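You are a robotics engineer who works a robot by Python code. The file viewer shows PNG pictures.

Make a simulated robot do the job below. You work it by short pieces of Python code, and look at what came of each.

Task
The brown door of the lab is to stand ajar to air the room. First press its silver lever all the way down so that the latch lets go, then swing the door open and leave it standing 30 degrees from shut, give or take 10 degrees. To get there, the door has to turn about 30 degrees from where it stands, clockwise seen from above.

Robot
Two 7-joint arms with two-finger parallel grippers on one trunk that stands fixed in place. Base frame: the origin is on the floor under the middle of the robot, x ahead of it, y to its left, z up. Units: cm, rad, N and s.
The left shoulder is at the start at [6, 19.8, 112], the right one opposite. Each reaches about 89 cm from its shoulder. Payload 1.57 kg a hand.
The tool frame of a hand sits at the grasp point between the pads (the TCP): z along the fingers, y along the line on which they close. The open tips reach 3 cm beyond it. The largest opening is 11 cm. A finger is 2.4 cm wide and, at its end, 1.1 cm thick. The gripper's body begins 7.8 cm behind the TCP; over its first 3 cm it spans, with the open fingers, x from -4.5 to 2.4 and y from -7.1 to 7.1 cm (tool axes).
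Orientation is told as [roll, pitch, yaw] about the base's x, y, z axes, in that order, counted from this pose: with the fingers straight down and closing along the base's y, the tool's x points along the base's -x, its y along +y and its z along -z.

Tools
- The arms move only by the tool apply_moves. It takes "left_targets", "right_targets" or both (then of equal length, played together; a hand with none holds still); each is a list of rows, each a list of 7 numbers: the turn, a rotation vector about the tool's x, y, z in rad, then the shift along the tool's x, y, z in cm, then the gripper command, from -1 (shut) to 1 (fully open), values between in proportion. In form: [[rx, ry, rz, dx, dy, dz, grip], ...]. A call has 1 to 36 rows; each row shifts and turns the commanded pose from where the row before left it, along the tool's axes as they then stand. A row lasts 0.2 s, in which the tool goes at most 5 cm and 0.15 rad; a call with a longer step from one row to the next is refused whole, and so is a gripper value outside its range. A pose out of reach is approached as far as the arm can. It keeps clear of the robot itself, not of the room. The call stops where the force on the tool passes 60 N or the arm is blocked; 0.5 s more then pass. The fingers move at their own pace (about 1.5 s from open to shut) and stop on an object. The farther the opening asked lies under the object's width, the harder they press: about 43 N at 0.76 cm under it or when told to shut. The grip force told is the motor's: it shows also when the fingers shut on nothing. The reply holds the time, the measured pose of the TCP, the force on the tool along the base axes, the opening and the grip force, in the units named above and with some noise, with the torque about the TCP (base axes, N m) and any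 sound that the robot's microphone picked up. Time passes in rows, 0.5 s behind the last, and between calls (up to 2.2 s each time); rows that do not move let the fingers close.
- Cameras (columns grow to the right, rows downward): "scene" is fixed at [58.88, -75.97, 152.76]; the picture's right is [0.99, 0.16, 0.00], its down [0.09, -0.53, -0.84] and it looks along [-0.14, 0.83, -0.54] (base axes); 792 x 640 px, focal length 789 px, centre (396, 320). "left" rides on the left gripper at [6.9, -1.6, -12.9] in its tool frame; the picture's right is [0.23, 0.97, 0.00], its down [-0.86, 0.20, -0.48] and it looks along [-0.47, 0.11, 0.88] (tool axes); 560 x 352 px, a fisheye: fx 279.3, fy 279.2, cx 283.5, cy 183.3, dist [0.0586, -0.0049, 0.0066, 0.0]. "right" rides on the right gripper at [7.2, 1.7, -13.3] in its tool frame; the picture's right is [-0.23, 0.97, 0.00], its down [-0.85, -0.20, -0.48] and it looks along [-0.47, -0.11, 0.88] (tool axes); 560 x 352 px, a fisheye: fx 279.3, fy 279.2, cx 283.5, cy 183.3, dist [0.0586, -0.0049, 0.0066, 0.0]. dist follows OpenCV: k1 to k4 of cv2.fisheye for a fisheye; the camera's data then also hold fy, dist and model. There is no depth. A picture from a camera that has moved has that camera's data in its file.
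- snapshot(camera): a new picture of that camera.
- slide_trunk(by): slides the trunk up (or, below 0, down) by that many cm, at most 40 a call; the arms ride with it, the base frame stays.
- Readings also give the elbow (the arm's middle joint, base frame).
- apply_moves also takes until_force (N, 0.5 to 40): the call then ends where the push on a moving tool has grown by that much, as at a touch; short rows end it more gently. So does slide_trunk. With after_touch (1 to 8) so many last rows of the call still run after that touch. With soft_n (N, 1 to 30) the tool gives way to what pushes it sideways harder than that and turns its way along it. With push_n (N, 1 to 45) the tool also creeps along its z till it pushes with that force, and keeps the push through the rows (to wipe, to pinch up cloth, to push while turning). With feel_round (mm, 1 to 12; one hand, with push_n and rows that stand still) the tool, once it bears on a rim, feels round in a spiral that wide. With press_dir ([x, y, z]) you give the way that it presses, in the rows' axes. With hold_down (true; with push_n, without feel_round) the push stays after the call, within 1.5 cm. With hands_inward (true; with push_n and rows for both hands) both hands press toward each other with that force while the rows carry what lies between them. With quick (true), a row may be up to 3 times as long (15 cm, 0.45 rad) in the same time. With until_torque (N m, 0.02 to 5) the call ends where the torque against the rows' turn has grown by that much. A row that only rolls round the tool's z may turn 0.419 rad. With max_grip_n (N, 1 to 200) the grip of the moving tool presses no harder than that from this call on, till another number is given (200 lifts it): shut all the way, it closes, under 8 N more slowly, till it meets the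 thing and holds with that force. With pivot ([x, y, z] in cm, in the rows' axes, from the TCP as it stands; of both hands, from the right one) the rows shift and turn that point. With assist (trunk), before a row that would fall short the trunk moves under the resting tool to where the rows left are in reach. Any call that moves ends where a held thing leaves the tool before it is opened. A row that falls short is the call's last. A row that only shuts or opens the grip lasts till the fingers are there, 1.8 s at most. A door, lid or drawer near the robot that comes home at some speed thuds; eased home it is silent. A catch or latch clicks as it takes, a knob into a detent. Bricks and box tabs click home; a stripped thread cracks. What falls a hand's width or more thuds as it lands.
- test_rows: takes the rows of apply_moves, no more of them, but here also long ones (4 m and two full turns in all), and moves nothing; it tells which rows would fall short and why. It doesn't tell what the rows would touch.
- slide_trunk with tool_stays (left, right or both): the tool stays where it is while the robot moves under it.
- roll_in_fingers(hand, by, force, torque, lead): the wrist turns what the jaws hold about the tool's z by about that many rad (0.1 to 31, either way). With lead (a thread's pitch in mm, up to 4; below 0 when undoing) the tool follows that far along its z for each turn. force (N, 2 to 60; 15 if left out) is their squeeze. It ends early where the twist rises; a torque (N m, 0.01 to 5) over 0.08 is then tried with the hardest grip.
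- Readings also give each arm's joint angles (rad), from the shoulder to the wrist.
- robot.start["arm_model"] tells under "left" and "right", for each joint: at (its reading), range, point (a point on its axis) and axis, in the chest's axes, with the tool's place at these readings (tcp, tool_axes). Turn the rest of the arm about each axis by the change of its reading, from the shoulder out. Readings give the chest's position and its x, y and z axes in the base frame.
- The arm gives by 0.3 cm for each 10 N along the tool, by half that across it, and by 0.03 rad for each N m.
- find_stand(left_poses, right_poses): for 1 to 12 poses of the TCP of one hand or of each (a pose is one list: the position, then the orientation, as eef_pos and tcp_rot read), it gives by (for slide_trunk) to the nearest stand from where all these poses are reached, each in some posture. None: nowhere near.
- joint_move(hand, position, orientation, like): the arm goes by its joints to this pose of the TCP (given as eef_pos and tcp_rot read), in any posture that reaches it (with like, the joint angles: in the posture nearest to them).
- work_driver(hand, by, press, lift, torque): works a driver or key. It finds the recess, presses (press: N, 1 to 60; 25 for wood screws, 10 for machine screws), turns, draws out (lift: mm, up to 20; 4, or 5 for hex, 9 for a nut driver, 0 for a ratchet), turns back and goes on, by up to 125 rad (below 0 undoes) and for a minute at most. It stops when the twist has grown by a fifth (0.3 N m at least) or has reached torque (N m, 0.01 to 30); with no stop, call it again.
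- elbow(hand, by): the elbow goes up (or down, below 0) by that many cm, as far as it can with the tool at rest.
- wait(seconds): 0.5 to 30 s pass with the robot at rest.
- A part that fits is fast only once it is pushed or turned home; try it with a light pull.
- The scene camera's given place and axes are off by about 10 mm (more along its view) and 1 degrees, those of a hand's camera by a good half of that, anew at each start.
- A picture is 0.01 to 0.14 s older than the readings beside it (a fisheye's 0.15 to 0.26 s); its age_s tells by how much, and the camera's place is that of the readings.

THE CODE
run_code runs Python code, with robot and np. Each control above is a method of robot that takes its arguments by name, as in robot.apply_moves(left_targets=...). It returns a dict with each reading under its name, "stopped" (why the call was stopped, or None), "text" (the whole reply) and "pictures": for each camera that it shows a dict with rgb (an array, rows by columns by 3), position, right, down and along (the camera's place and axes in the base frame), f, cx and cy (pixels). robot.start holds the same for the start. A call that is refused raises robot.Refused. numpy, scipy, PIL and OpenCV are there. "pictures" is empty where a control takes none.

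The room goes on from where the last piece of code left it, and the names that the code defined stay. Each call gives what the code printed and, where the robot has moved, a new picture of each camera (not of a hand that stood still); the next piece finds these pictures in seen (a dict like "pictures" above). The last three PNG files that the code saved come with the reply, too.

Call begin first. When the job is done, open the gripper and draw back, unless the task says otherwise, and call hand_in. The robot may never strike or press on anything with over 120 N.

Request:
begin()

```text
The code runs in /workdir/runs/start0.
time: 0.0
left_eef_pos: [52.72, 8.39, 113.09]
left_tcp_rot: [0.0, 0.001, 0.001]
left_contact_force: [0.1, 0.0, 0.6]
left_ft_torque: [0.0, 0.01, -0.02]
left_width: 11.03
left_grasp_force: 0.0
left_joint angles: [-0.747, 0.515, -0.506, 1.379, -0.096, 1.405, 0.307]
left_elbow: [20.27, 18.56, 139.64]
right_eef_pos: [40.37, -31.23, 113.12]
right_tcp_rot: [-0.001, 0.001, 0.001]
right_contact_force: [0.5, 0.2, -0.3]
right_ft_torque: [0.0, 0.02, 0.01]
right_width: 11.01
right_grasp_force: 0.0
right_joint angles: [0.12, -0.094, 0.061, 1.868, -0.353, 1.36, 0.012]
right_elbow: [6.75, -30.41, 141.06]
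trunk travel left (down, up): [-56.8, 2.2]
chest position: [0.28, -0.07, 112.02]
chest axes: [[1.0, 0.0002, -0.0014], [-0.0002, 1.0, 0.0006], [0.0014, -0.0006, 1.0]]
at 0 s; pictures: scene, right, left
```

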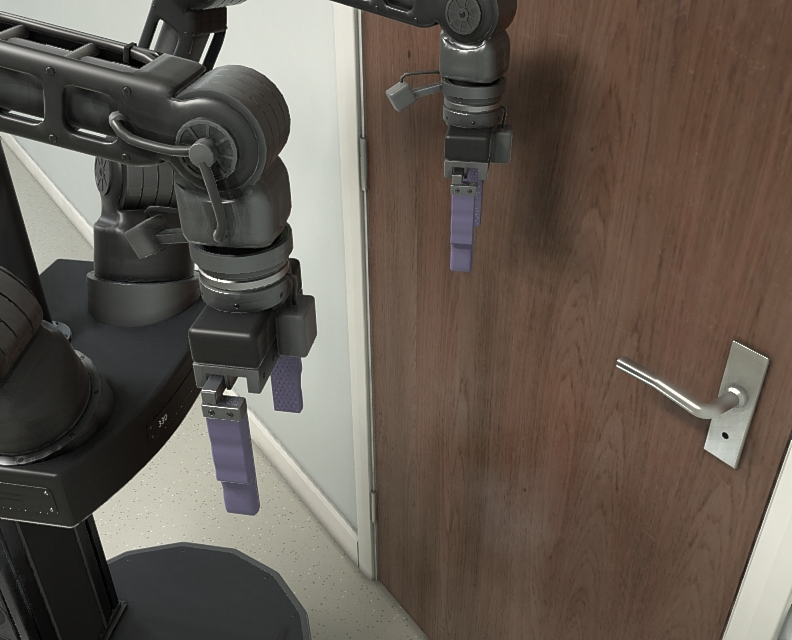

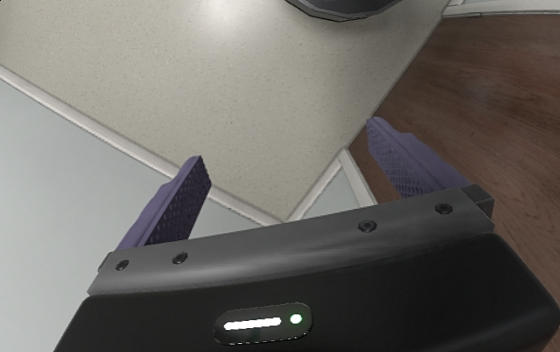

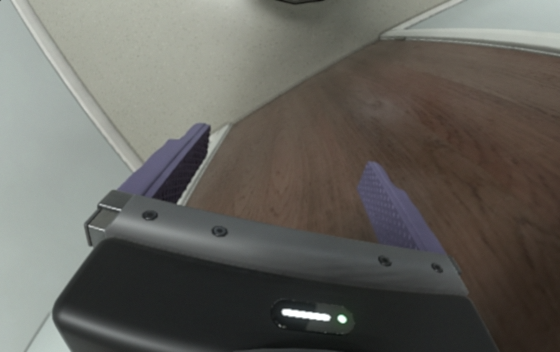

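```python
import numpy as np, cv2
from PIL import Image
from scipy.spatial.transform import Rotation as Rot
S=robot.start
print(S.keys())
for k,v in S['pictures'].items():
    print(k,{a:(b if a!='rgb' else b.shape) for a,b in v.items()})
print(S['arm_model'])
def ray(p,u,v):
    if p.get('dist') is not None:
        K=np.array([[p['f'],0,p['cx']],[0,p.get('fy',p['f']),p['cy']],[0,0,1.]])
        x,y=cv2.fisheye.undistortPoints(np.array([[[u,v]]],float),K,np.array(p['dist'],float))[0,0]
    else:
        x=(u-p['cx'])/p['f'];y=(v-p['cy'])/p['f']
    d=np.array(p['right'])*x+np.array(p['down'])*y+np.array(p['along'])
    return np.array(p['position'],float),d/np.linalg.norm(d)
def onz(p,u,v,z=0):
    o,d=ray(p,u,v);return o+d*(z-o[2])/d[2]
sc=S['pictures']['scene']
for uv in [(378,580),(428,638),(360,570),(250,440)]:
    print(uv,onz(sc,*uv))
def crop(p,box,s,name):
    im=Image.fromarray(p['rgb']).crop(box);im=im.resize((im.width*s,im.height*s),Image.LANCZOS);im.save(name)
crop(sc,(592,310,792,500),5,'a.png')
crop(S['pictures']['right'],(0,0,560,352),2,'b.png')
crop(S['pictures']['left'],(0,0,560,352),2,'c.png')
```

```text
dict_keys(['stopped', 'text', 'time', 'left_eef_pos', 'left_tcp_rot', 'left_contact_force', 'left_ft_torque', 'left_width', 'left_grasp_force', 'left_joint angles', 'left_elbow', 'right_eef_pos', 'right_tcp_rot', 'right_contact_force', 'right_ft_torque', 'right_width', 'right_grasp_force', 'right_joint angles', 'right_elbow', 'trunk travel left (down, up)', 'chest position', 'chest axes', 'pictures', 'arm_model'])
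scene {'position': array([ 58.88, -75.97, 152.76]), 'right': array([0.9865, 0.1637, 0.    ]), 'down': array([ 0.0876, -0.5281, -0.8446]), 'along': array([-0.1382,  0.8332, -0.5353]), 'f': 789.2, 'cx': 396.0, 'cy': 320.0, 'age_s': 0.052, 'rgb': (640, 792, 3)}
right {'position': array([ 33.16, -29.66, 126.54]), 'right': array([2.268e-01, 9.739e-01, 3.000e-04]), 'down': array([ 0.8555, -0.1993,  0.4779]), 'along': array([ 0.4655, -0.1081, -0.8784]), 'f': 279.3, 'cx': 283.5, 'cy': 183.3, 'fy': 279.2, 'dist': array([ 0.0586, -0.0049,  0.0066,  0.    ]), 'model': 'fisheye', 'age_s': 0.183, 'rgb': (352, 560, 3)}
left {'position': array([ 45.81,   6.63, 125.96]), 'right': array([-0.226 ,  0.9742,  0.001 ]), 'down': array([0.8555, 0.198 , 0.4786]), 'along': array([ 0.466 ,  0.1091, -0.8781]), 'f': 279.3, 'cx': 283.5, 'cy': 183.3, 'fy': 279.2, 'dist': array([ 0.0586, -0.0049,  0.0066,  0.    ]), 'model': 'fisheye', 'age_s': 0.179, 'rgb': (352, 560, 3)}
{'left': {'at': [-0.74752, 0.51417, -0.50562, 1.37916, -0.09634, 1.40464, 0.307], 'range': [[-2.25147, 2.25147], [-1.46608, 2.05949], [-2.56563, 2.56563], [0.03491, 2.56563], [-2.86234, 2.86234], [-1.41372, 1.41372], [-3.00197, 3.00197]], 'point': [[5.86, 14.41, -15.03], [5.84, 19.91, 0.02], [9.16, 19.77, 8.64], [20.12, 18.37, 27.51], [30.86, 15.33, 29.31], [52.29, 8.54, 25.6], [52.31, 8.53, 18.6]], 'axis': [[-0.0013, 0.3435, 0.9392], [0.6802, 0.6887, -0.2509], [-0.3593, 0.0149, -0.9331], [0.2857, 0.9536, -0.0948], [-0.9406, 0.2979, 0.1628], [0.302, 0.9533, 0.0001], [-0.0025, 0.0007, 1.0]], 'slides': [False, False, False, False, False, False, False], 'tcp': [52.35, 8.52, 1.3], 'tool_axes': [[-1.0, -0.0002, -0.0025], [-0.0002, 1.0, -0.0007], [0.0025, -0.0007, -1.0]]}, 'right': {'at': [0.12008, -0.09512, 0.06039, 1.86785, -0.35168, 1.35979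, 0.01257], 'range': [[-2.25147, 2.25147], [-1.46608, 2.05949], [-2.56563, 2.56563], [0.03491, 2.56563], [-2.86234, 2.86234], [-1.41372, 1.41372], [-3.00197, 3.00197]], 'point': [[5.86, -14.29, -15.02], [5.84, -19.77, 0.04], [4.96, -22.82, 8.72], [6.49, -30.26, 29.22], [17.69, -31.36, 30.31], [39.97, -31.07, 25.58], [39.98, -31.08, 18.58]], 'axis': [[0.0013, 0.3423, -0.9396], [0.1193, 0.9328, 0.34], [-0.0956, -0.3301, 0.9391], [0.0595, 0.9398, 0.3364], [0.9781, 0.0124, -0.2078], [-0.0128, 0.9999, -0.0006], [0.0017, -0.0006, -1.0]], 'slides': [False, False, False, False, False, False, False], 'tcp': [40.01, -31.09, 1.28], 'tool_axes': [[-1.0, -0.0003, -0.0017], [-0.0003, 1.0, -0.0006], [0.0017, -0.0006, -1.0]]}}
(378, 580) [34.12441732 47.10999772  0.        ]
(428, 638) [47.90611634 33.42346506  0.        ]
(360, 570) [29.30209963 49.31346569  0.        ]
(250, 440) [-11.86539487  90.34461389   0.        ]
at 0 s; pictures: a.png, b.png, c.png
```

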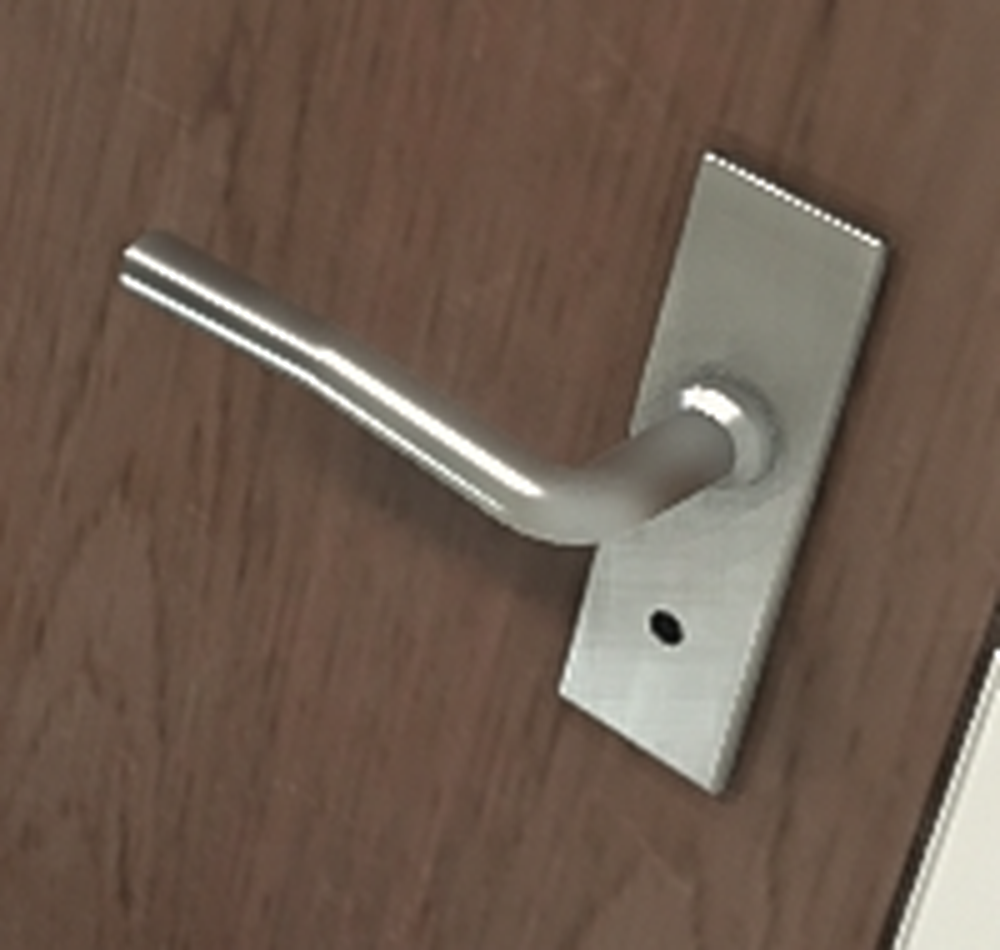

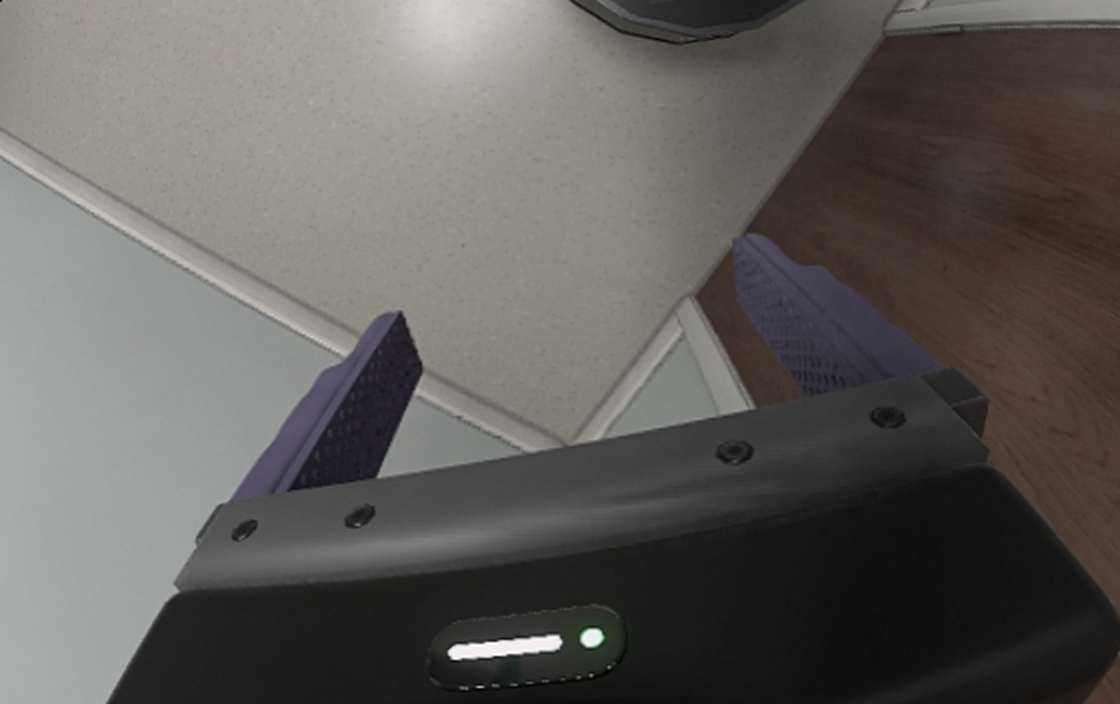

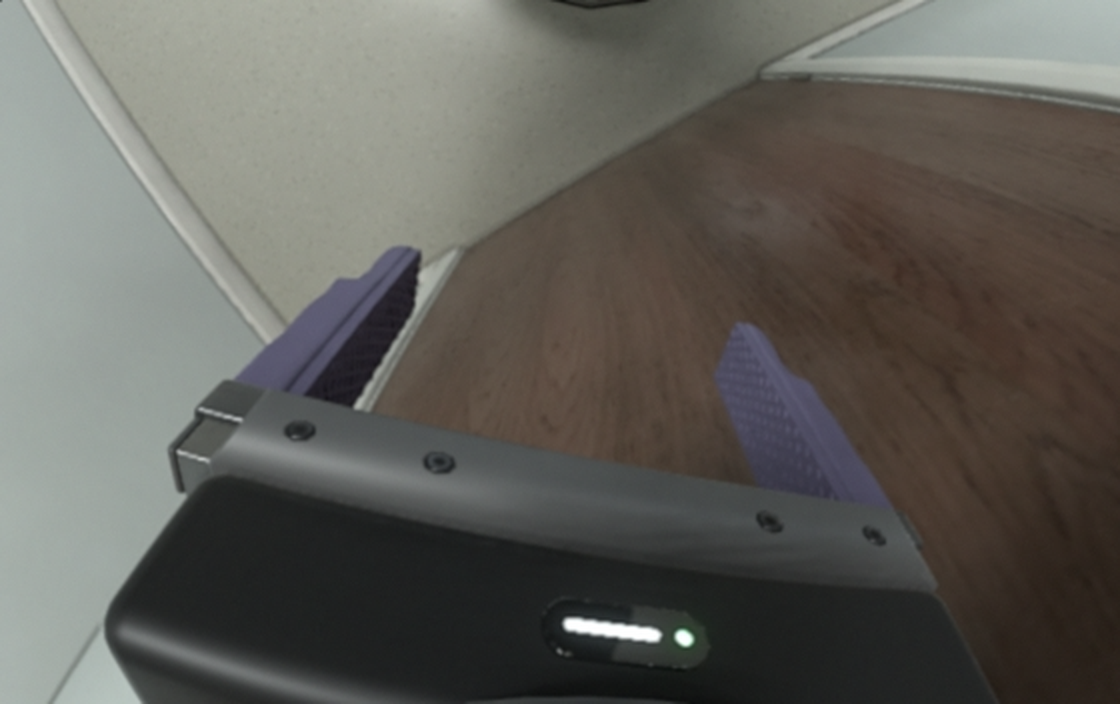

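```python
np.set_printoptions(precision=2,suppress=True)
pr=S['pictures']['right'];pl=S['pictures']['left']
print('right')
for uv in [(443,18),(410,64),(375,113),(348,148),(285,222),(0,67),(150,160)]:
    print(uv,onz(pr,*uv))
print('left')
for uv in [(380,40),(300,84),(232,123),(135,168),(12,0)]:
    print(uv,onz(pl,*uv))
def onplane(p,u,v,p0,n):
    o,d=ray(p,u,v);return o+d*np.dot(np.array(p0)-o,n)/np.dot(d,n)
p0=np.array([34.1,47.1,0]);n=np.array([-1,-1,0])/2**.5
for uv in [(738,396),(734,341),(769,359),(736,469),(704,448),(791,432),(727,638),(364,165)]:
    print(uv,onplane(sc,*uv,p0,n))
for uv in [(618,363),(705,411),(657,383)]:
    print(uv,onplane(sc,*uv,p0+n*5.5,n))
crop(sc,(300,0,460,320),4,'a.png')
crop(sc,(300,440,460,640),5,'b.png')
```

```text
right
(443, 18) [33.13 45.05  0.  ]
(410, 64) [52.67 25.43  0.  ]
(375, 113) [73.14  5.54  0.  ]
(348, 148) [88.17 -9.89  0.  ]
(285, 222) [124.49 -50.02   0.  ]
(0, 67) [ -12.46 -188.64    0.  ]
(150, 160) [  70.68 -110.48   -0.  ]
left
(380, 40) [33.45 47.3   0.  ]
(300, 84) [62.12 18.07  0.  ]
(232, 123) [86.73 -8.52  0.  ]
(135, 168) [121.57 -57.99   0.  ]
(12, 0) [  37.17 -143.17    0.  ]
(738, 396) [ 84.3  -3.1 100.1]
(734, 341) [ 82.84  -1.64 106.14]
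(769, 359) [ 85.73  -4.53 106.15]
(736, 469) [85.8  -4.6  91.09]
(704, 448) [82.8  -1.6  91.14]
(791, 432) [88.82 -7.62 99.46]
(727, 638) [89.44 -8.24 66.69]
(364, 165) [ 32.74  48.46 103.35]
(618, 363) [71.99  1.43 99.86]
(705, 411) [ 80.23  -6.81 100.44]
(657, 383) [ 75.85  -2.43 100.32]
at 0 s; pictures: a.png, b.png
```

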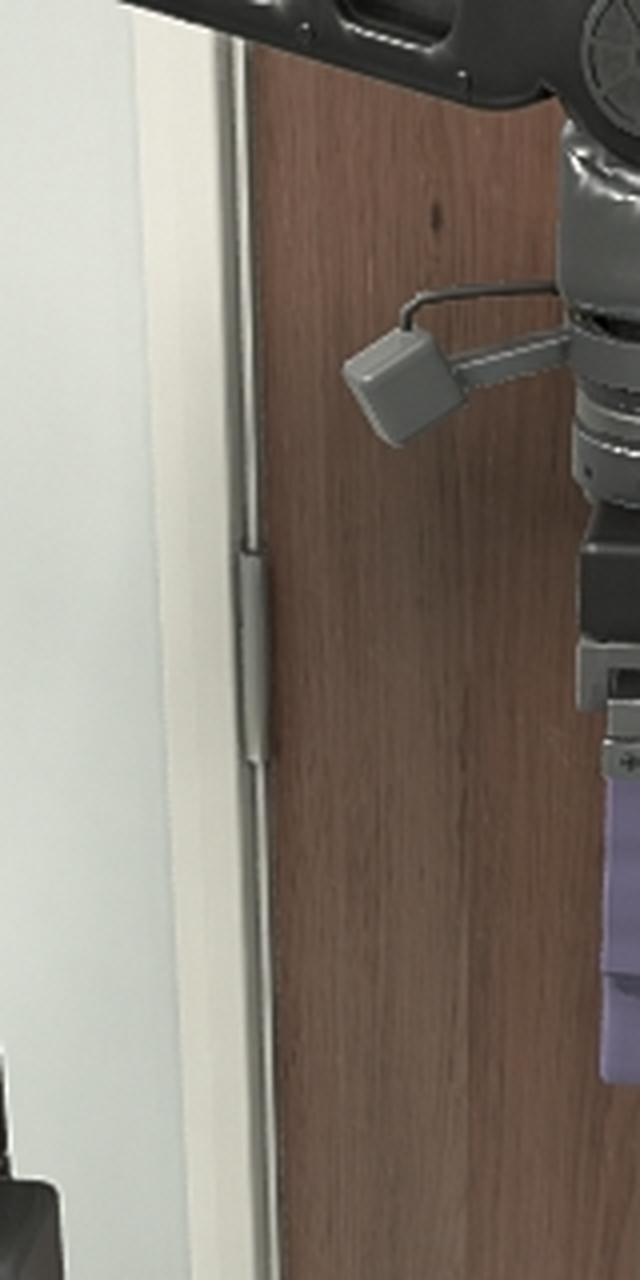

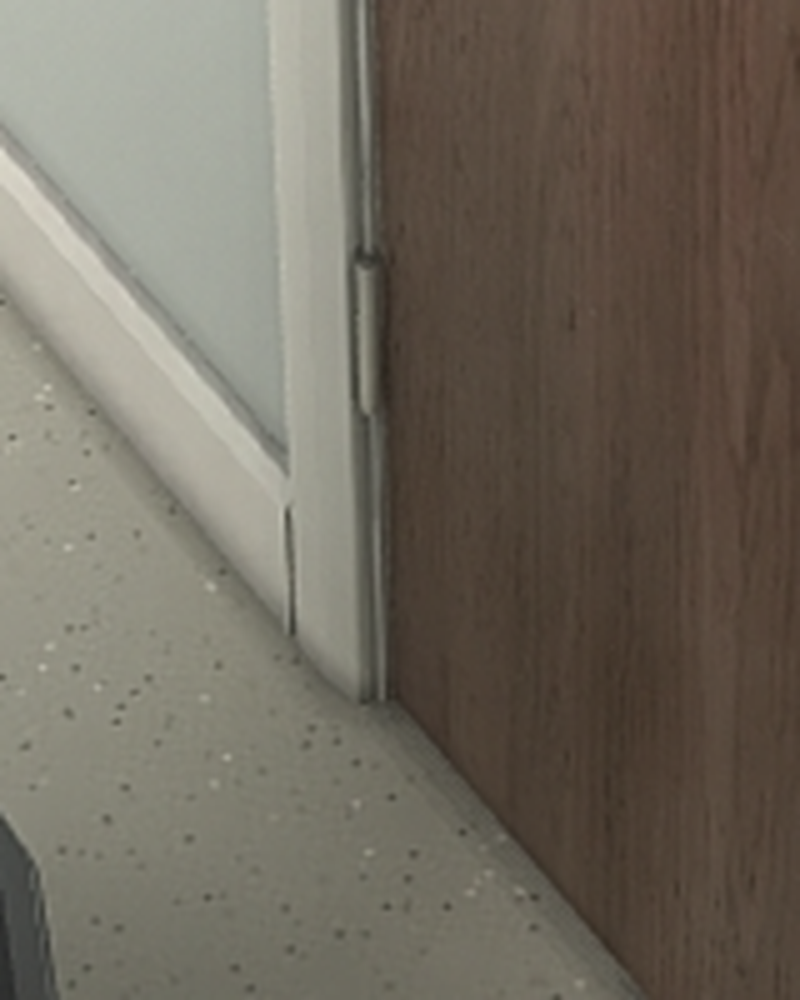

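```python
R0=np.diag([-1.,1,-1])
def rpy2R(r): return Rot.from_euler('xyz',r).as_matrix()@R0
def R2rpy(R): return Rot.from_matrix(R@R0.T).as_euler('xyz')
last=dict(S)
def upd(r):
    for k,v in r.items():
        if k not in('pictures',): last[k]=v
    return r
def pose(h): return np.array(last[h+'_eef_pos'],float),rpy2R(last[h+'_tcp_rot'])
def rows_between(p0,Ra,p1,Rb,grip,step=3.,rstep=0.1,n=None):
    rv=Rot.from_matrix(Ra.T@Rb).as_rotvec()
    if n is None: n=max(1,int(np.ceil(max(np.linalg.norm(p1-p0)/step,np.linalg.norm(rv)/rstep))))
    rows=[];R=Ra.copy()
    for i in range(n):
        d=R.T@((p1-p0)/n)
        rows.append([*(rv/n),*d,grip]);R=R@Rot.from_rotvec(rv/n).as_matrix()
    return [[float(x) for x in r] for r in rows]
def rows_path(p0,Ra,path,grip):
    rows=[]
    for p1,Rb in path:
        rows.append([float(x) for x in [*Rot.from_matrix(Ra.T@Rb).as_rotvec(),*(Ra.T@(p1-p0)),grip]]);p0,Ra=p1,Rb
    return rows
AM=S['arm_model']
def fk(h,q,chest=None):
    m=AM[h];R=np.eye(3);t=np.zeros(3);pts=[]
    for i in range(7):
        a=np.array(m['axis'][i]);a=a/np.linalg.norm(a);p=np.array(m['point'][i])
        pts.append(R@p+t)
        Ri=Rot.from_rotvec(a*(q[i]-m['at'][i])).as_matrix()
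        t=R@(p-Ri@p)+t;R=R@Ri
    c=np.array(last['chest position'] if chest is None else chest)
    return R@np.array(m['tcp'])+t+c,R@np.array(m['tool_axes']).T,np.array(pts)+c
print(fk('right',last['right_joint angles']))
p,R=pose('left')
for tgt in [(20,30,105),(15,40,100),(5,48,100),(22,22,110)]:
    rows=rows_between(p,R,np.array(tgt,float),R,1)
    print(tgt,robot.test_rows(left_targets=rows)['text'])
```

```text
(array([ 40.29, -31.15, 113.27]), array([[-1., -0.,  0.],
       [-0.,  1., -0.],
       [-0., -0., -1.]]), array([[  6.14, -14.36,  97.  ],
       [  6.12, -19.84, 112.06],
       [  5.25, -22.89, 120.74],
       [  6.8 , -30.33, 141.24],
       [ 18.01, -31.42, 142.32],
       [ 40.28, -31.11, 137.57],
       [ 40.28, -31.12, 130.57]]))
(20, 30, 105) left hand would fall short: row 14 (row 14: joint 4, 6 at its end (1 is at the shoulder); short by 2.0 cm and 0.0 rad; the last pose is in reach with the trunk moved by -5.0 cm; with assist the robot looks for a place from which the rows are in reach)
(15, 40, 100) every row is in reach
(5, 48, 100) every row is in reach
(22, 22, 110) every row is in reach
at 0 s; pictures: scene
```

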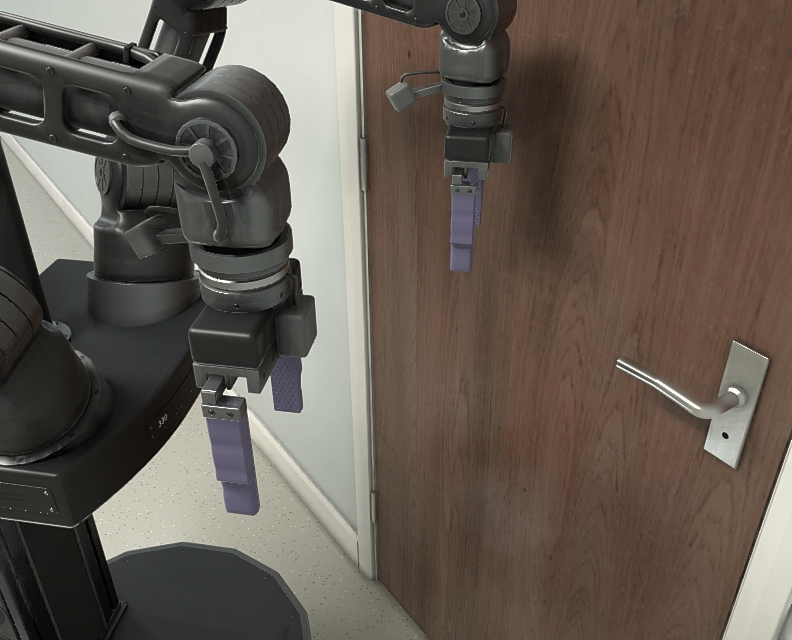

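```python
def show(r,hs=('left','right')):
    print('stopped',r['stopped'],'t',r.get('time'))
    for h in hs:
        if h+'_eef_pos' in r:
            print(h,'pos',r[h+'_eef_pos'],'rot',r[h+'_tcp_rot'],'F',r[h+'_contact_force'],'T',r[h+'_ft_torque'],'w',r[h+'_width'],'gf',r[h+'_grasp_force'],'\n  q',r[h+'_joint angles'],'el',r[h+'_elbow'])
    for l in r['text'].split('\n'):
        if not l.startswith(('left_','right_','time','chest axes')): print('  |',l)
p,R=pose('left')
w1=np.array([36,12,113.]);w2=np.array([12,40,104.])
rows=rows_between(p,R,w1,R,1,step=2.5)+rows_between(w1,R,w2,R,1,step=2.5)
t=robot.test_rows(left_targets=rows)['text'];print(t)
if 'every row' in t:
    r=upd(robot.apply_moves(left_targets=rows));show(r)
```

```text
every row is in reach
stopped None t 5.2
left pos [11.82, 40.24, 104.07] rot [0.0, 0.001, 0.001] F [-1.4, 0.4, 0.0] T [0.01, 0.01, 0.03] w 11.03 gf 0.1 
  q [0.34, -0.913, -0.426, 2.517, -0.634, 1.309, -0.534] el [-15.8, 21.25, 134.36]
right pos [40.23, -31.26, 113.22] rot [-0.001, 0.001, 0.001] F [-0.4, -0.6, 0.4] T [-0.03, 0.01, -0.03] w 11.01 gf 0.0 
  q [0.12, -0.093, 0.061, 1.866, -0.351, 1.361, 0.012] el [6.59, -30.28, 141.09]
  | left joints allow a turn about the tool's z of: [2.618, -4.887]
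  | trunk travel left (down, up): [-56.8, 2.2]
  | chest position: [0.06, 0.01, 112.05]
at 5 s; pictures: scene, left
```

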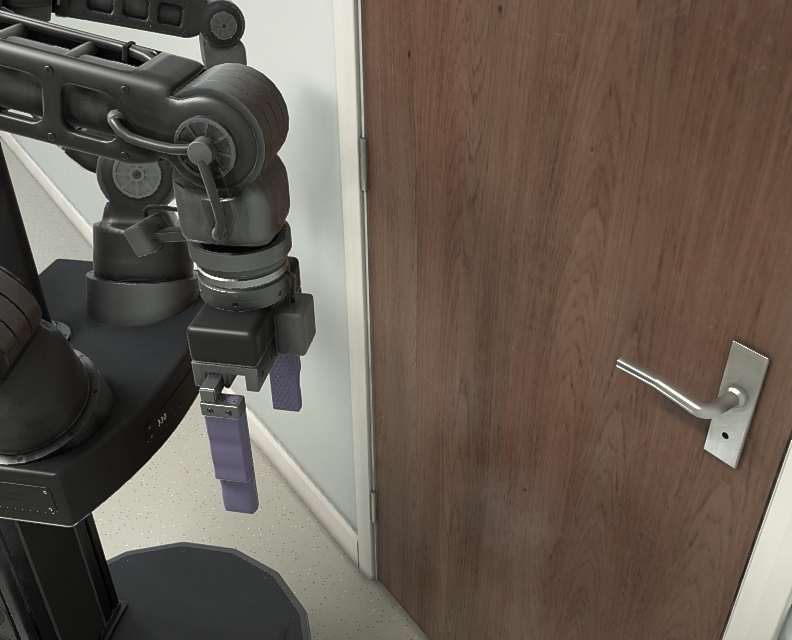

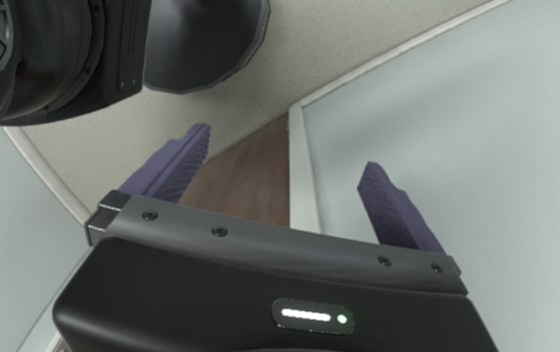

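```python
from scipy.optimize import least_squares
def Rz(a): return Rot.from_rotvec([0,0,a]).as_matrix()
H=np.array([32.5,46.5,0.]);ang0=np.radians(-45)
U=np.array([np.cos(ang0),np.sin(ang0),0]);N=np.array([-np.sin(ang0),np.cos(ang0),0]) # N into the door
UP=np.array([0,0,1.])
PIV=np.array([83.5,-4.5,100.])-N*5.5
def graspR(side,tilt,yaw):
    z=N;x=U*side;y=np.cross(z,x)
    R=np.stack([x,y,z],1)
    R=R@Rot.from_rotvec([0,0,0]).as_matrix()
    R=Rz(yaw)@R
    return Rot.from_rotvec(-U*tilt).as_matrix()@R
print(graspR(1,0.5,0))
def place(pg,Rg,lev,door):
    A=Rot.from_rotvec(-N*lev).as_matrix()
    p=PIV+A@(pg-PIV);R=A@Rg
    B=Rz(-door)
    return H+B@(p-H),B@R
print(place(PIV-U*8,graspR(1,0,0),0.7,0)[0])
rng=np.array(AM['right']['range'])
def fkfast(q):
    m=AMr;R=np.eye(3);t=np.zeros(3);pts=[]
    for i in range(7):
        K=m['K'][i];p=m['p'][i];a=q[i]-m['at'][i]
        pts.append(R@p+t)
        Ri=np.eye(3)+np.sin(a)*K+(1-np.cos(a))*m['K2'][i]
        t=R@(p-Ri@p)+t;R=R@Ri
    return R@m['tcp']+t,R@m['ta'],pts
def skew(a): a=np.array(a)/np.linalg.norm(a);return np.array([[0,-a[2],a[1]],[a[2],0,-a[0]],[-a[1],a[0],0]])
m=AM['right'];AMr=dict(K=[skew(a) for a in m['axis']],p=np.array(m['point']),at=np.array(m['at']),tcp=np.array(m['tcp']),ta=np.array(m['tool_axes']).T);AMr['K2']=[K@K for K in AMr['K']]
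def ik(p,R,q0,cz=112.,w=0.02):
    c=np.array([0.2,0,cz]);mid=rng.mean(1);hr=(rng[:,1]-rng[:,0])/2
    def f(q):
        pp,RR,_=fkfast(q);E=RR@R.T
        return np.r_[(pp+c-p),30*(E-np.eye(3)).ravel()/1.4,w*(q-q0),0.1*((q-mid)/hr)**5]
    s=least_squares(f,np.clip(q0,rng[:,0]+1e-3,rng[:,1]-1e-3),bounds=(rng[:,0],rng[:,1]),max_nfev=60)
    return s.x,np.linalg.norm(s.fun[:12]),min((s.x-rng[:,0]).min(),(rng[:,1]-s.x).min())
q00=np.array(last['right_joint angles'])
for side in (1,-1):
  for tilt in (0,0.35,0.7):
    for yaw in (0,0.35):
      for cz in (112,95):
        Rg=graspR(side,tilt,yaw);pg=PIV-U*8
        q=q00.copy();out=[]
        seq=[(0,0),(0.75,0),(0.75,0.1),(0,0.1),(0,0.25),(0,0.4),(0,0.52)]
        for lev,d in seq:
            p,R=place(pg,Rg,lev,d);q,e,mg=ik(p,R,q,cz);out.append((round(e,1),round(mg,2)))
        p=p-R[:,2]*6;q,e,mg=ik(p,R,q,cz);out.append((round(e,1),round(mg,2)))
        print(side,tilt,yaw,cz,' '.join(f'{a}/{b}' for a,b in out),q)
```

```text
[[ 0.71 -0.34  0.62]
 [-0.71 -0.34  0.62]
 [ 0.   -0.88 -0.48]]
[75.28 -4.06 94.85]
1 0 0 112 0.0/0.63 0.0/0.56 0.0/0.47 0.0/0.64 0.0/0.37 0.0/0.03 5.2/0.0 7.7/0.0 [ 1.31  0.92  0.33  2.57 -1.4  -1.36 -2.25]
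1 0 0 95 0.0/0.77 0.0/0.67 0.0/0.59 0.0/0.71 0.0/0.31 1.3/0.0 8.5/0.0 11.5/0.0 [-1.11 -1.35 -0.86  2.57 -1.43  0.52 -1.28]
1 0 0.35 112 0.0/0.41 0.0/0.54 0.0/0.62 0.0/0.51 0.0/0.55 0.0/0.24 0.7/0.0 1.8/0.0 [ 1.07  0.47  0.13  2.57 -1.6  -1.32 -1.74]
1 0 0.35 95 0.0/0.48 0.0/0.53 0.0/0.6 0.0/0.5 0.0/0.53 0.0/0.17 2.8/0.0 3.9/0.0 [-0.66 -0.89 -1.08  2.57 -2.28 -0.52 -0.53]
1 0.35 0 112 0.0/0.95 0.0/0.71 0.0/0.5 0.0/0.75 0.0/0.35 0.4/0.0 7.9/0.0 11.6/0.0 [-0.83  0.3  -1.5   2.57 -1.29 -1.08 -1.12]
1 0.35 0 95 0.0/1.01 0.0/0.9 0.0/0.66 0.0/0.83 0.0/0.43 0.0/0.09 3.5/0.0 4.8/0.0 [ 0.16 -0.83  0.14  2.57 -2.55 -0.4   0.64]
1 0.35 0.35 112 0.0/0.44 0.0/0.84 0.0/0.84 0.0/0.51 0.0/0.6 0.0/0.2 2.2/0.0 3.7/0.0 [-0.58  0.24 -1.39  2.57 -1.59 -1.23 -1.12]
1 0.35 0.35 95 0.0/0.47 0.0/0.47 0.0/0.77 0.0/0.61 0.0/0.67 0.0/0.28 0.0/0.01 0.1/0.0 [ 1.86  1.51  2.41  2.57 -1.2   0.95 -1.33]
1 0.7 0 112 0.0/0.94 0.0/0.97 0.0/0.7 0.0/0.9 0.0/0.48 0.0/0.11 4.0/0.0 6.1/0.0 [-1.42 -0.98 -1.07  2.57 -1.54  0.98 -0.79]
1 0.7 0 95 0.0/0.62 0.0/1.01 0.0/0.74 0.0/0.71 0.0/0.68 0.0/0.34 0.0/0.12 0.0/0.13 [-0.02 -0.72  0.18  2.43 -0.11  0.61 -1.72]
1 0.7 0.35 112 0.0/0.41 0.0/0.98 0.0/0.88 0.0/0.63 0.0/0.71 0.0/0.3 0.0/0.0 0.8/0.0 [ 1.88  1.46  2.    2.57 -1.37  1.02 -1.34]
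1 0.7 0.35 95 0.0/0.07 0.0/0.7 0.0/0.85 0.0/0.4 0.0/0.65 0.0/0.5 0.0/0.23 0.0/0.13 [ 1.8   1.1   2.44  2.3  -0.91  1.11 -1.27]
-1 0 0 112 0.0/0.71 0.0/0.68 0.0/0.55 0.0/0.75 0.0/0.37 0.0/0.03 5.2/0.0 7.7/0.0 [ 1.24  0.9   0.28  2.57  1.77  1.41 -2.24]
-1 0 0 95 0.0/0.79 0.0/0.75 0.0/0.67 0.0/0.71 0.0/0.31 1.3/0.0 8.5/0.0 11.5/0.0 [-0.76 -0.98 -0.81  2.57  2.81 -0.13 -2.21]
-1 0 0.35 112 0.0/0.58 0.0/0.77 0.0/0.93 0.0/0.71 0.0/0.62 0.0/0.24 0.7/0.0 1.8/0.0 [ 0.99  0.47  0.05  2.57  1.55  1.36 -1.74]
-1 0 0.35 95 0.0/0.56 0.0/0.7 0.0/0.86 0.0/0.7 0.0/0.56 0.0/0.17 2.8/0.0 3.9/0.0 [-0.71 -0.97 -1.09  2.57  0.71  0.46 -0.4 ]
-1 0.35 0 112 0.0/1.06 0.0/0.62 0.0/0.71 0.0/0.75 0.0/0.35 0.4/0.0 8.0/0.0 11.6/0.0 [-0.83  0.29 -1.5   2.57 -1.29 -1.07  2.02]
-1 0.35 0 95 0.0/1.05 0.0/0.95 0.0/0.66 0.0/0.83 0.0/0.43 0.0/0.09 3.5/0.0 4.8/0.0 [ 1.63  1.25  2.57  2.57  1.65 -1.25 -0.78]
-1 0.35 0.35 112 0.0/0.64 0.0/0.97 0.0/0.89 0.0/0.89 0.0/0.6 0.0/0.2 2.2/0.0 3.7/0.0 [-0.61  0.28 -1.42  2.57  1.57  1.27 -1.12]
-1 0.35 0.35 95 0.0/0.5 0.0/0.96 0.0/0.93 0.0/0.7 0.0/0.67 0.0/0.28 0.0/0.01 0.1/0.0 [ 0.28 -0.66 -0.16  2.57  1.07  0.8  -0.18]
-1 0.7 0 112 0.0/1.04 0.0/0.97 0.0/0.7 0.0/0.9 0.0/0.48 0.0/0.11 4.0/0.0 6.1/0.0 [-1.35 -0.88 -1.05  2.57  1.66 -0.87 -0.8 ]
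-1 0.7 0 95 0.0/0.69 0.0/1.01 0.0/0.74 0.0/0.79 0.0/0.68 0.0/0.34 0.0/0.12 0.0/0.13 [-0.13 -0.71  0.12  2.43 -0.25  0.62  1.55]
-1 0.7 0.35 112 0.0/0.47 0.0/1.14 0.0/0.88 0.0/0.71 0.0/0.71 0.0/0.3 0.0/0.0 0.8/0.0 [-0.31 -0.34 -0.7   2.57  0.76  0.46 -0.03]
-1 0.7 0.35 95 0.0/0.07 0.0/0.87 0.0/1.01 0.0/0.44 0.0/0.65 0.0/0.49 0.0/0.23 0.0/0.27 [ 0.31 -0.57  0.07  2.3   0.61  0.9   0.52]
at 5 s; pictures: none, as the robot has not moved
```

```python
Rg=graspR(-1,0.7,0);pg=PIV-U*7.5
pv=pg-Rg[:,2]*18
print(pv,R2rpy(Rg))
p,R=pose('right')
rows=rows_between(p,R,pv,Rg,1,step=2,rstep=0.07)
t=robot.test_rows(right_targets=rows)['text'];print(t)
if 'every row' in t:
    r=upd(robot.apply_moves(right_targets=rows));show(r,['right'])
```

```text
[ 64.57 -12.82 111.6 ] [ 0.87  0.   -0.79]
every row is in reach
stopped None t 9.7
right pos [64.52, -12.75, 111.56] rot [0.871, 0.003, -0.788] F [0.5, 0.0, 0.1] T [-0.01, 0.0, 0.01] w 11.01 gf 0.0 
  q [0.133, 0.34, 0.148, 1.684, 0.463, 0.576, 0.351] el [19.55, -30.57, 137.6]
  | right joints allow a turn about the tool's z of: [2.967, -4.363]
  | trunk travel left (down, up): [-56.8, 2.2]
  | chest position: [0.11, 0.03, 112.05]
at 10 s; pictures: scene, right
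```

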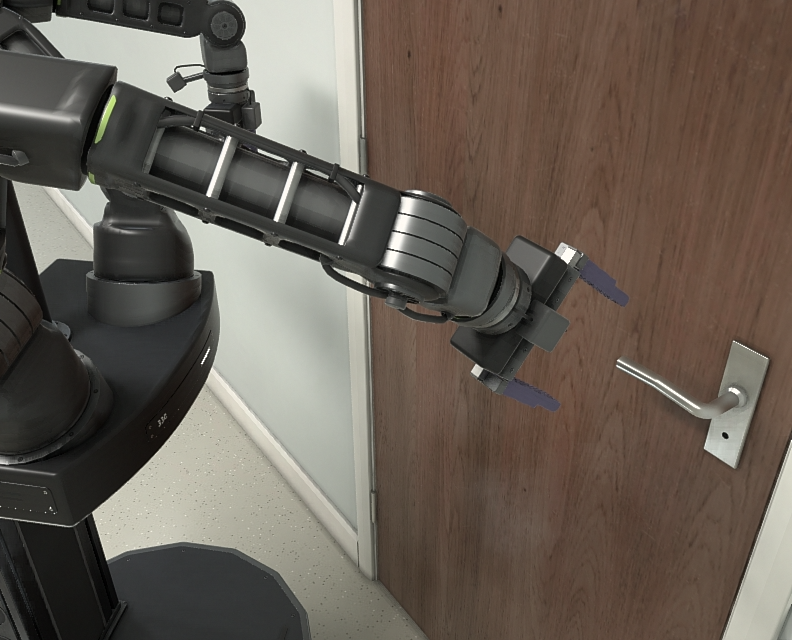

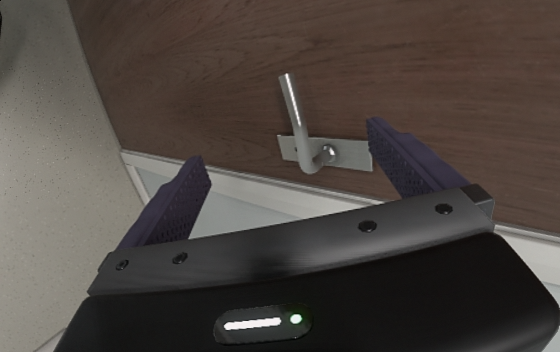

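```python
V=[seen['right']];SC=[seen['scene']]
crop(V[0],(240,50,400,200),6,'a.png')
r=upd(robot.slide_trunk(by=-17,tool_stays='right'));show(r)
def go(p1,R1,grip,h='right',step=2,rstep=0.07,**kw):
    p,R=pose(h);rows=rows_between(p,R,np.array(p1,float),R1,grip,step=step,rstep=rstep)
    t=robot.test_rows(**{h+'_targets':rows})['text']
    if 'every row' not in t: print('NOT RUN',t);return None
    r=upd(robot.apply_moves(**{h+'_targets':rows},**kw));show(r,[h]);return r
def snap(c):
    r=robot.snapshot(camera=c);return r['pictures'][c]
Rb=graspR(-1,0.15,0)
r=go(pg-Rb[:,2]*14+U*2,Rb,1)
robot.wait(seconds=0.5)
V.append(snap('right'))
crop(V[1],(200,20,420,220),5,'b.png')
```

```text
stopped None t 12.8
left pos [11.82, 40.21, 87.06] rot [0.0, 0.001, 0.001] F [-0.1, 0.6, -0.2] T [0.0, -0.03, 0.03] w 11.03 gf 0.1 
  q [0.353, -0.908, -0.419, 2.515, -0.627, 1.304, -0.543] el [-15.24, 21.52, 117.46]
right pos [64.52, -12.82, 111.66] rot [0.871, 0.001, -0.788] F [0.7, -0.4, 0.5] T [0.0, 0.0, -0.01] w 11.01 gf 0.2 
  q [-0.044, 0.288, 0.098, 1.269, 0.229, 0.972, 0.738] el [18.28, -28.97, 121.93]
  | trunk travel left (down, up): [-39.8, 19.2]
  | chest position: [0.05, 0.0, 94.96]
stopped None t 14.8
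right pos [65.87, -14.45, 102.23] rot [1.424, 0.002, -0.785] F [-0.2, -0.5, 1.3] T [0.0, -0.03, -0.03] w 11.01 gf 0.1 
  q [0.459, 0.326, 0.346, 1.803, 1.464, 0.71, -0.648] el [18.27, -33.81, 119.84]
  | right joints allow a turn about the tool's z of: [3.665, -2.269]
  | trunk travel left (down, up): [-39.8, 19.2]
  | chest position: [0.07, -0.02, 94.97]
at 15 s; pictures: scene, right, left, a.png, b.png
```

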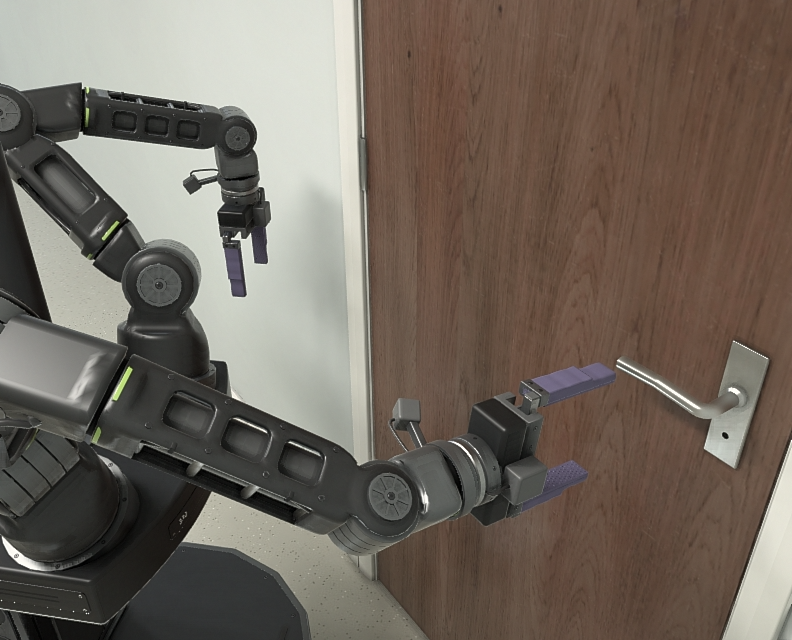

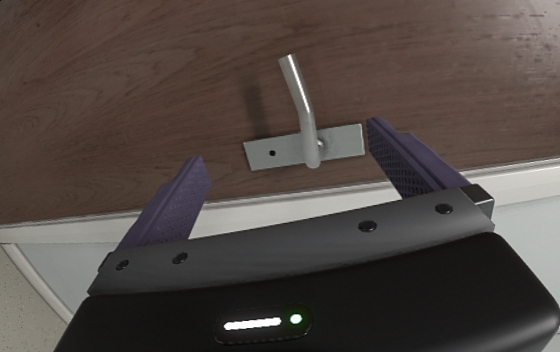

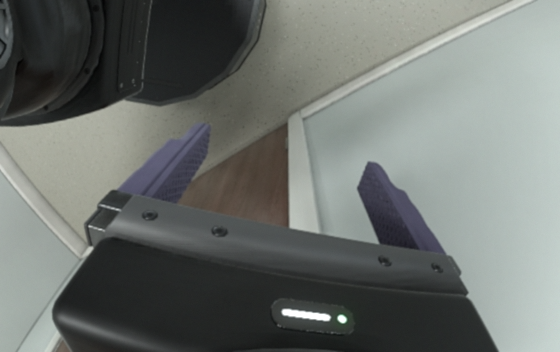

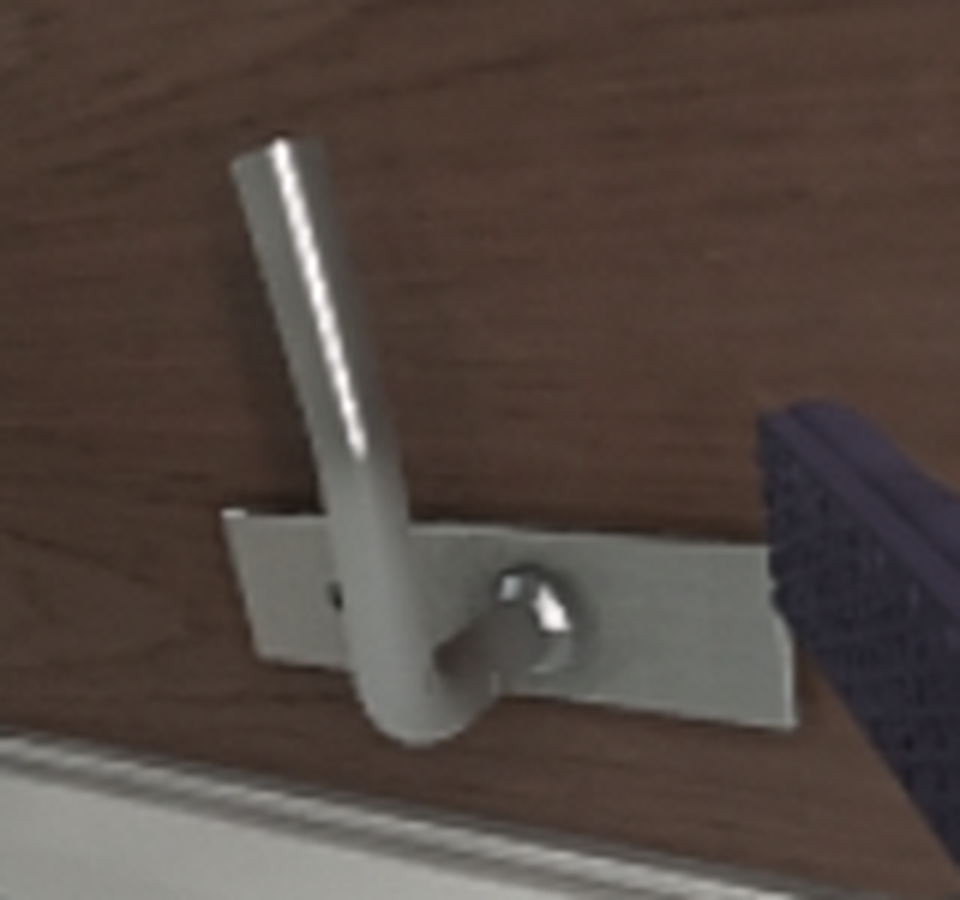

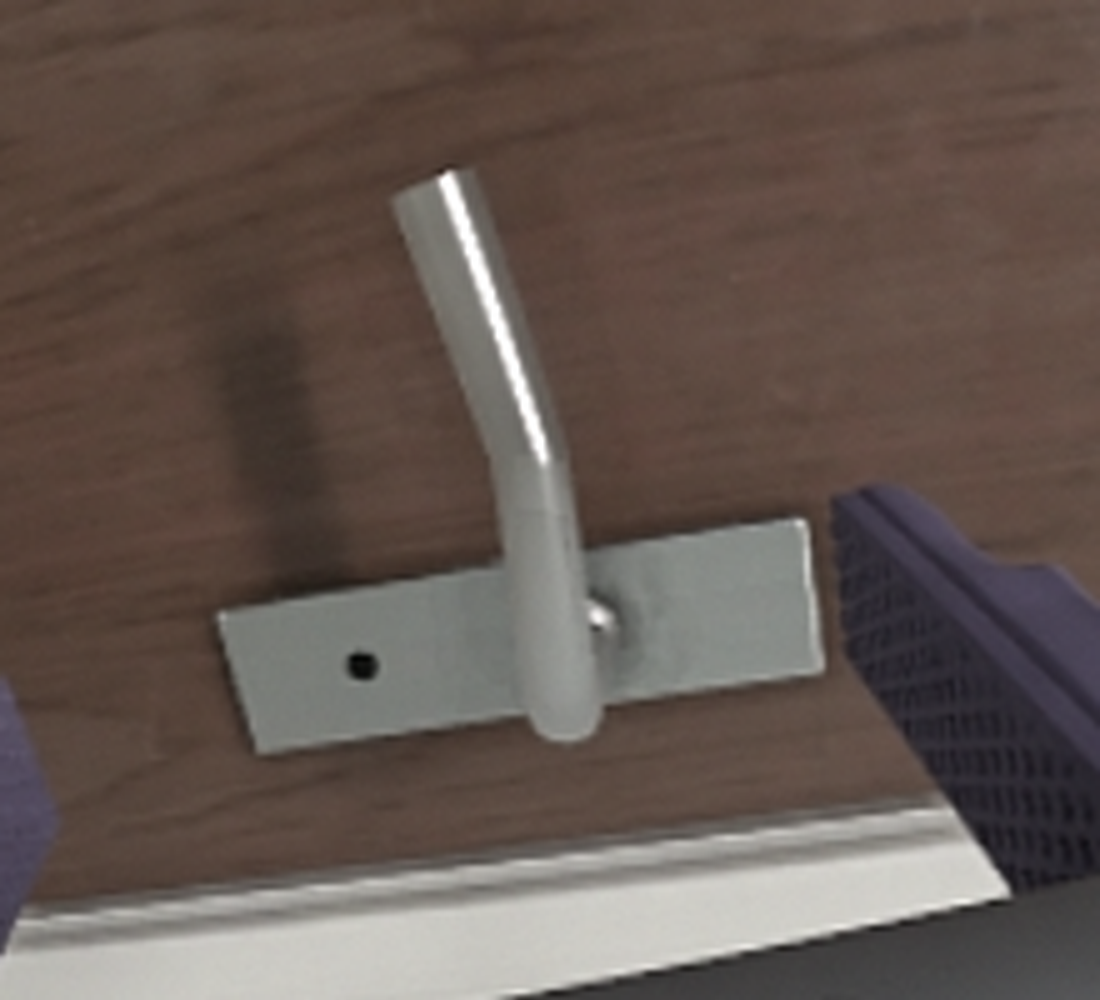

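```python
def tri(obs):
    A=np.zeros((3,3));b=np.zeros(3);rs=[]
    for p,u,v in obs:
        o,d=ray(p,u,v);M=np.eye(3)-np.outer(d,d);A+=M;b+=M@o;rs.append((o,M))
    x=np.linalg.solve(A,b);return x,np.array([np.linalg.norm(M@(x-o)) for o,M in rs])
a=lambda X,Y:(V[0],240+X/6-.5,50+Y/6-.5)
b=lambda X,Y:(V[1],200+X/5-.5,20+Y/5-.5)
s=lambda X,Y:(sc,592+X/5-.5,310+Y/5-.5)
P={'bh':[a(224,510),b(219,613),s(559,691)],'bf':[a(256,656),b(257,754),s(718,796)],'tf':[a(795,727),b(824,671),s(886,245)],'th':[b(805,519),s(706,153)],'key':[b(362,666),s(666,627)],'tip':[a(277,148),b(432,185),s(135,258)],'kink':[a(358,458),b(528,460),s(325,362)],'rose':[a(535,620),s(728,432)]}
def dc(x): return np.array([(x-H)@U,(x-H)@N,x[2]])
for k,o in P.items():
    x,e=tri(o);print(k,x,dc(x),e,end=' ')
    if len(o)==3: x,e=tri(o[:2]);print('hand only',dc(x),e)
    else: print()
```

```text
bh [81.87 -3.65 93.02] [70.37 -0.55 93.02] [0.32 0.32 0.2 ] hand only [69.83 -1.71 93.81] [0.07 0.07]
bf [84.78 -6.54 92.86] [74.47 -0.54 92.86] [0.36 0.3  0.19] hand only [73.75 -1.78 93.67] [0.06 0.06]
tf [ 84.72  -6.57 107.77] [ 74.45  -0.6  107.77] [0.22 0.33 0.25] hand only [ 73.89  -1.45 108.01] [0.07 0.07]
th [ 81.85  -3.86 107.89] [ 70.51  -0.72 107.89] [0.24 0.24] 
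key [83.34 -5.18 96.49] [72.49 -0.6  96.49] [0.2 0.2] 
tip [ 71.53  -0.62 101.71] [ 60.91  -5.72 101.71] [0.18 0.19 0.2 ] hand only [ 60.8   -6.1  101.95] [0.09 0.09]
kink [ 75.07  -4.96 102.43] [ 66.49  -6.28 102.43] [0.1  0.21 0.17] hand only [ 66.29  -6.69 102.66] [0.02 0.02]
rose [ 83.49  -5.12 101.45] [ 72.55  -0.45 101.45] [0.1 0.1]
at 15 s; pictures: none, as the robot has not moved
```

```python
def W(u,n,z): return H+U*u+N*n+UP*z
pg=W(63.8,-6.2,102.15)
Rg=graspR(-1,0.7,0)
r=go(pg-Rg[:,2]*7.5,Rg,-0.15)
robot.wait(seconds=1)
V.append(snap('right'))
crop(V[2],(180,0,420,240),4,'a.png')
print(tri([(sc,373,507),(pr,475,15),(pl,396,39)]))
crop(pr,(430,0,560,60),8,'b.png')
crop(pl,(360,10,490,70),8,'c.png')
```

```text
stopped None t 17.4
right pos [69.25, -6.85, 106.9] rot [0.867, -0.002, -0.788] F [0.1, 0.1, 0.8] T [0.01, -0.02, 0.03] w 4.67 gf 0.1 
  q [-0.206, 0.475, -0.031, 1.196, 0.262, 0.85, 0.749] el [23.03, -25.66, 120.47]
  | right joints allow a turn about the tool's z of: [2.443, -4.189]
  | trunk travel left (down, up): [-39.8, 19.2]
  | chest position: [0.07, 0.02, 94.97]
(array([33.4 , 44.56, 26.11]), array([0.56, 0.76, 0.36]))
at 18 s; pictures: scene, right, a.png, b.png, c.png
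```

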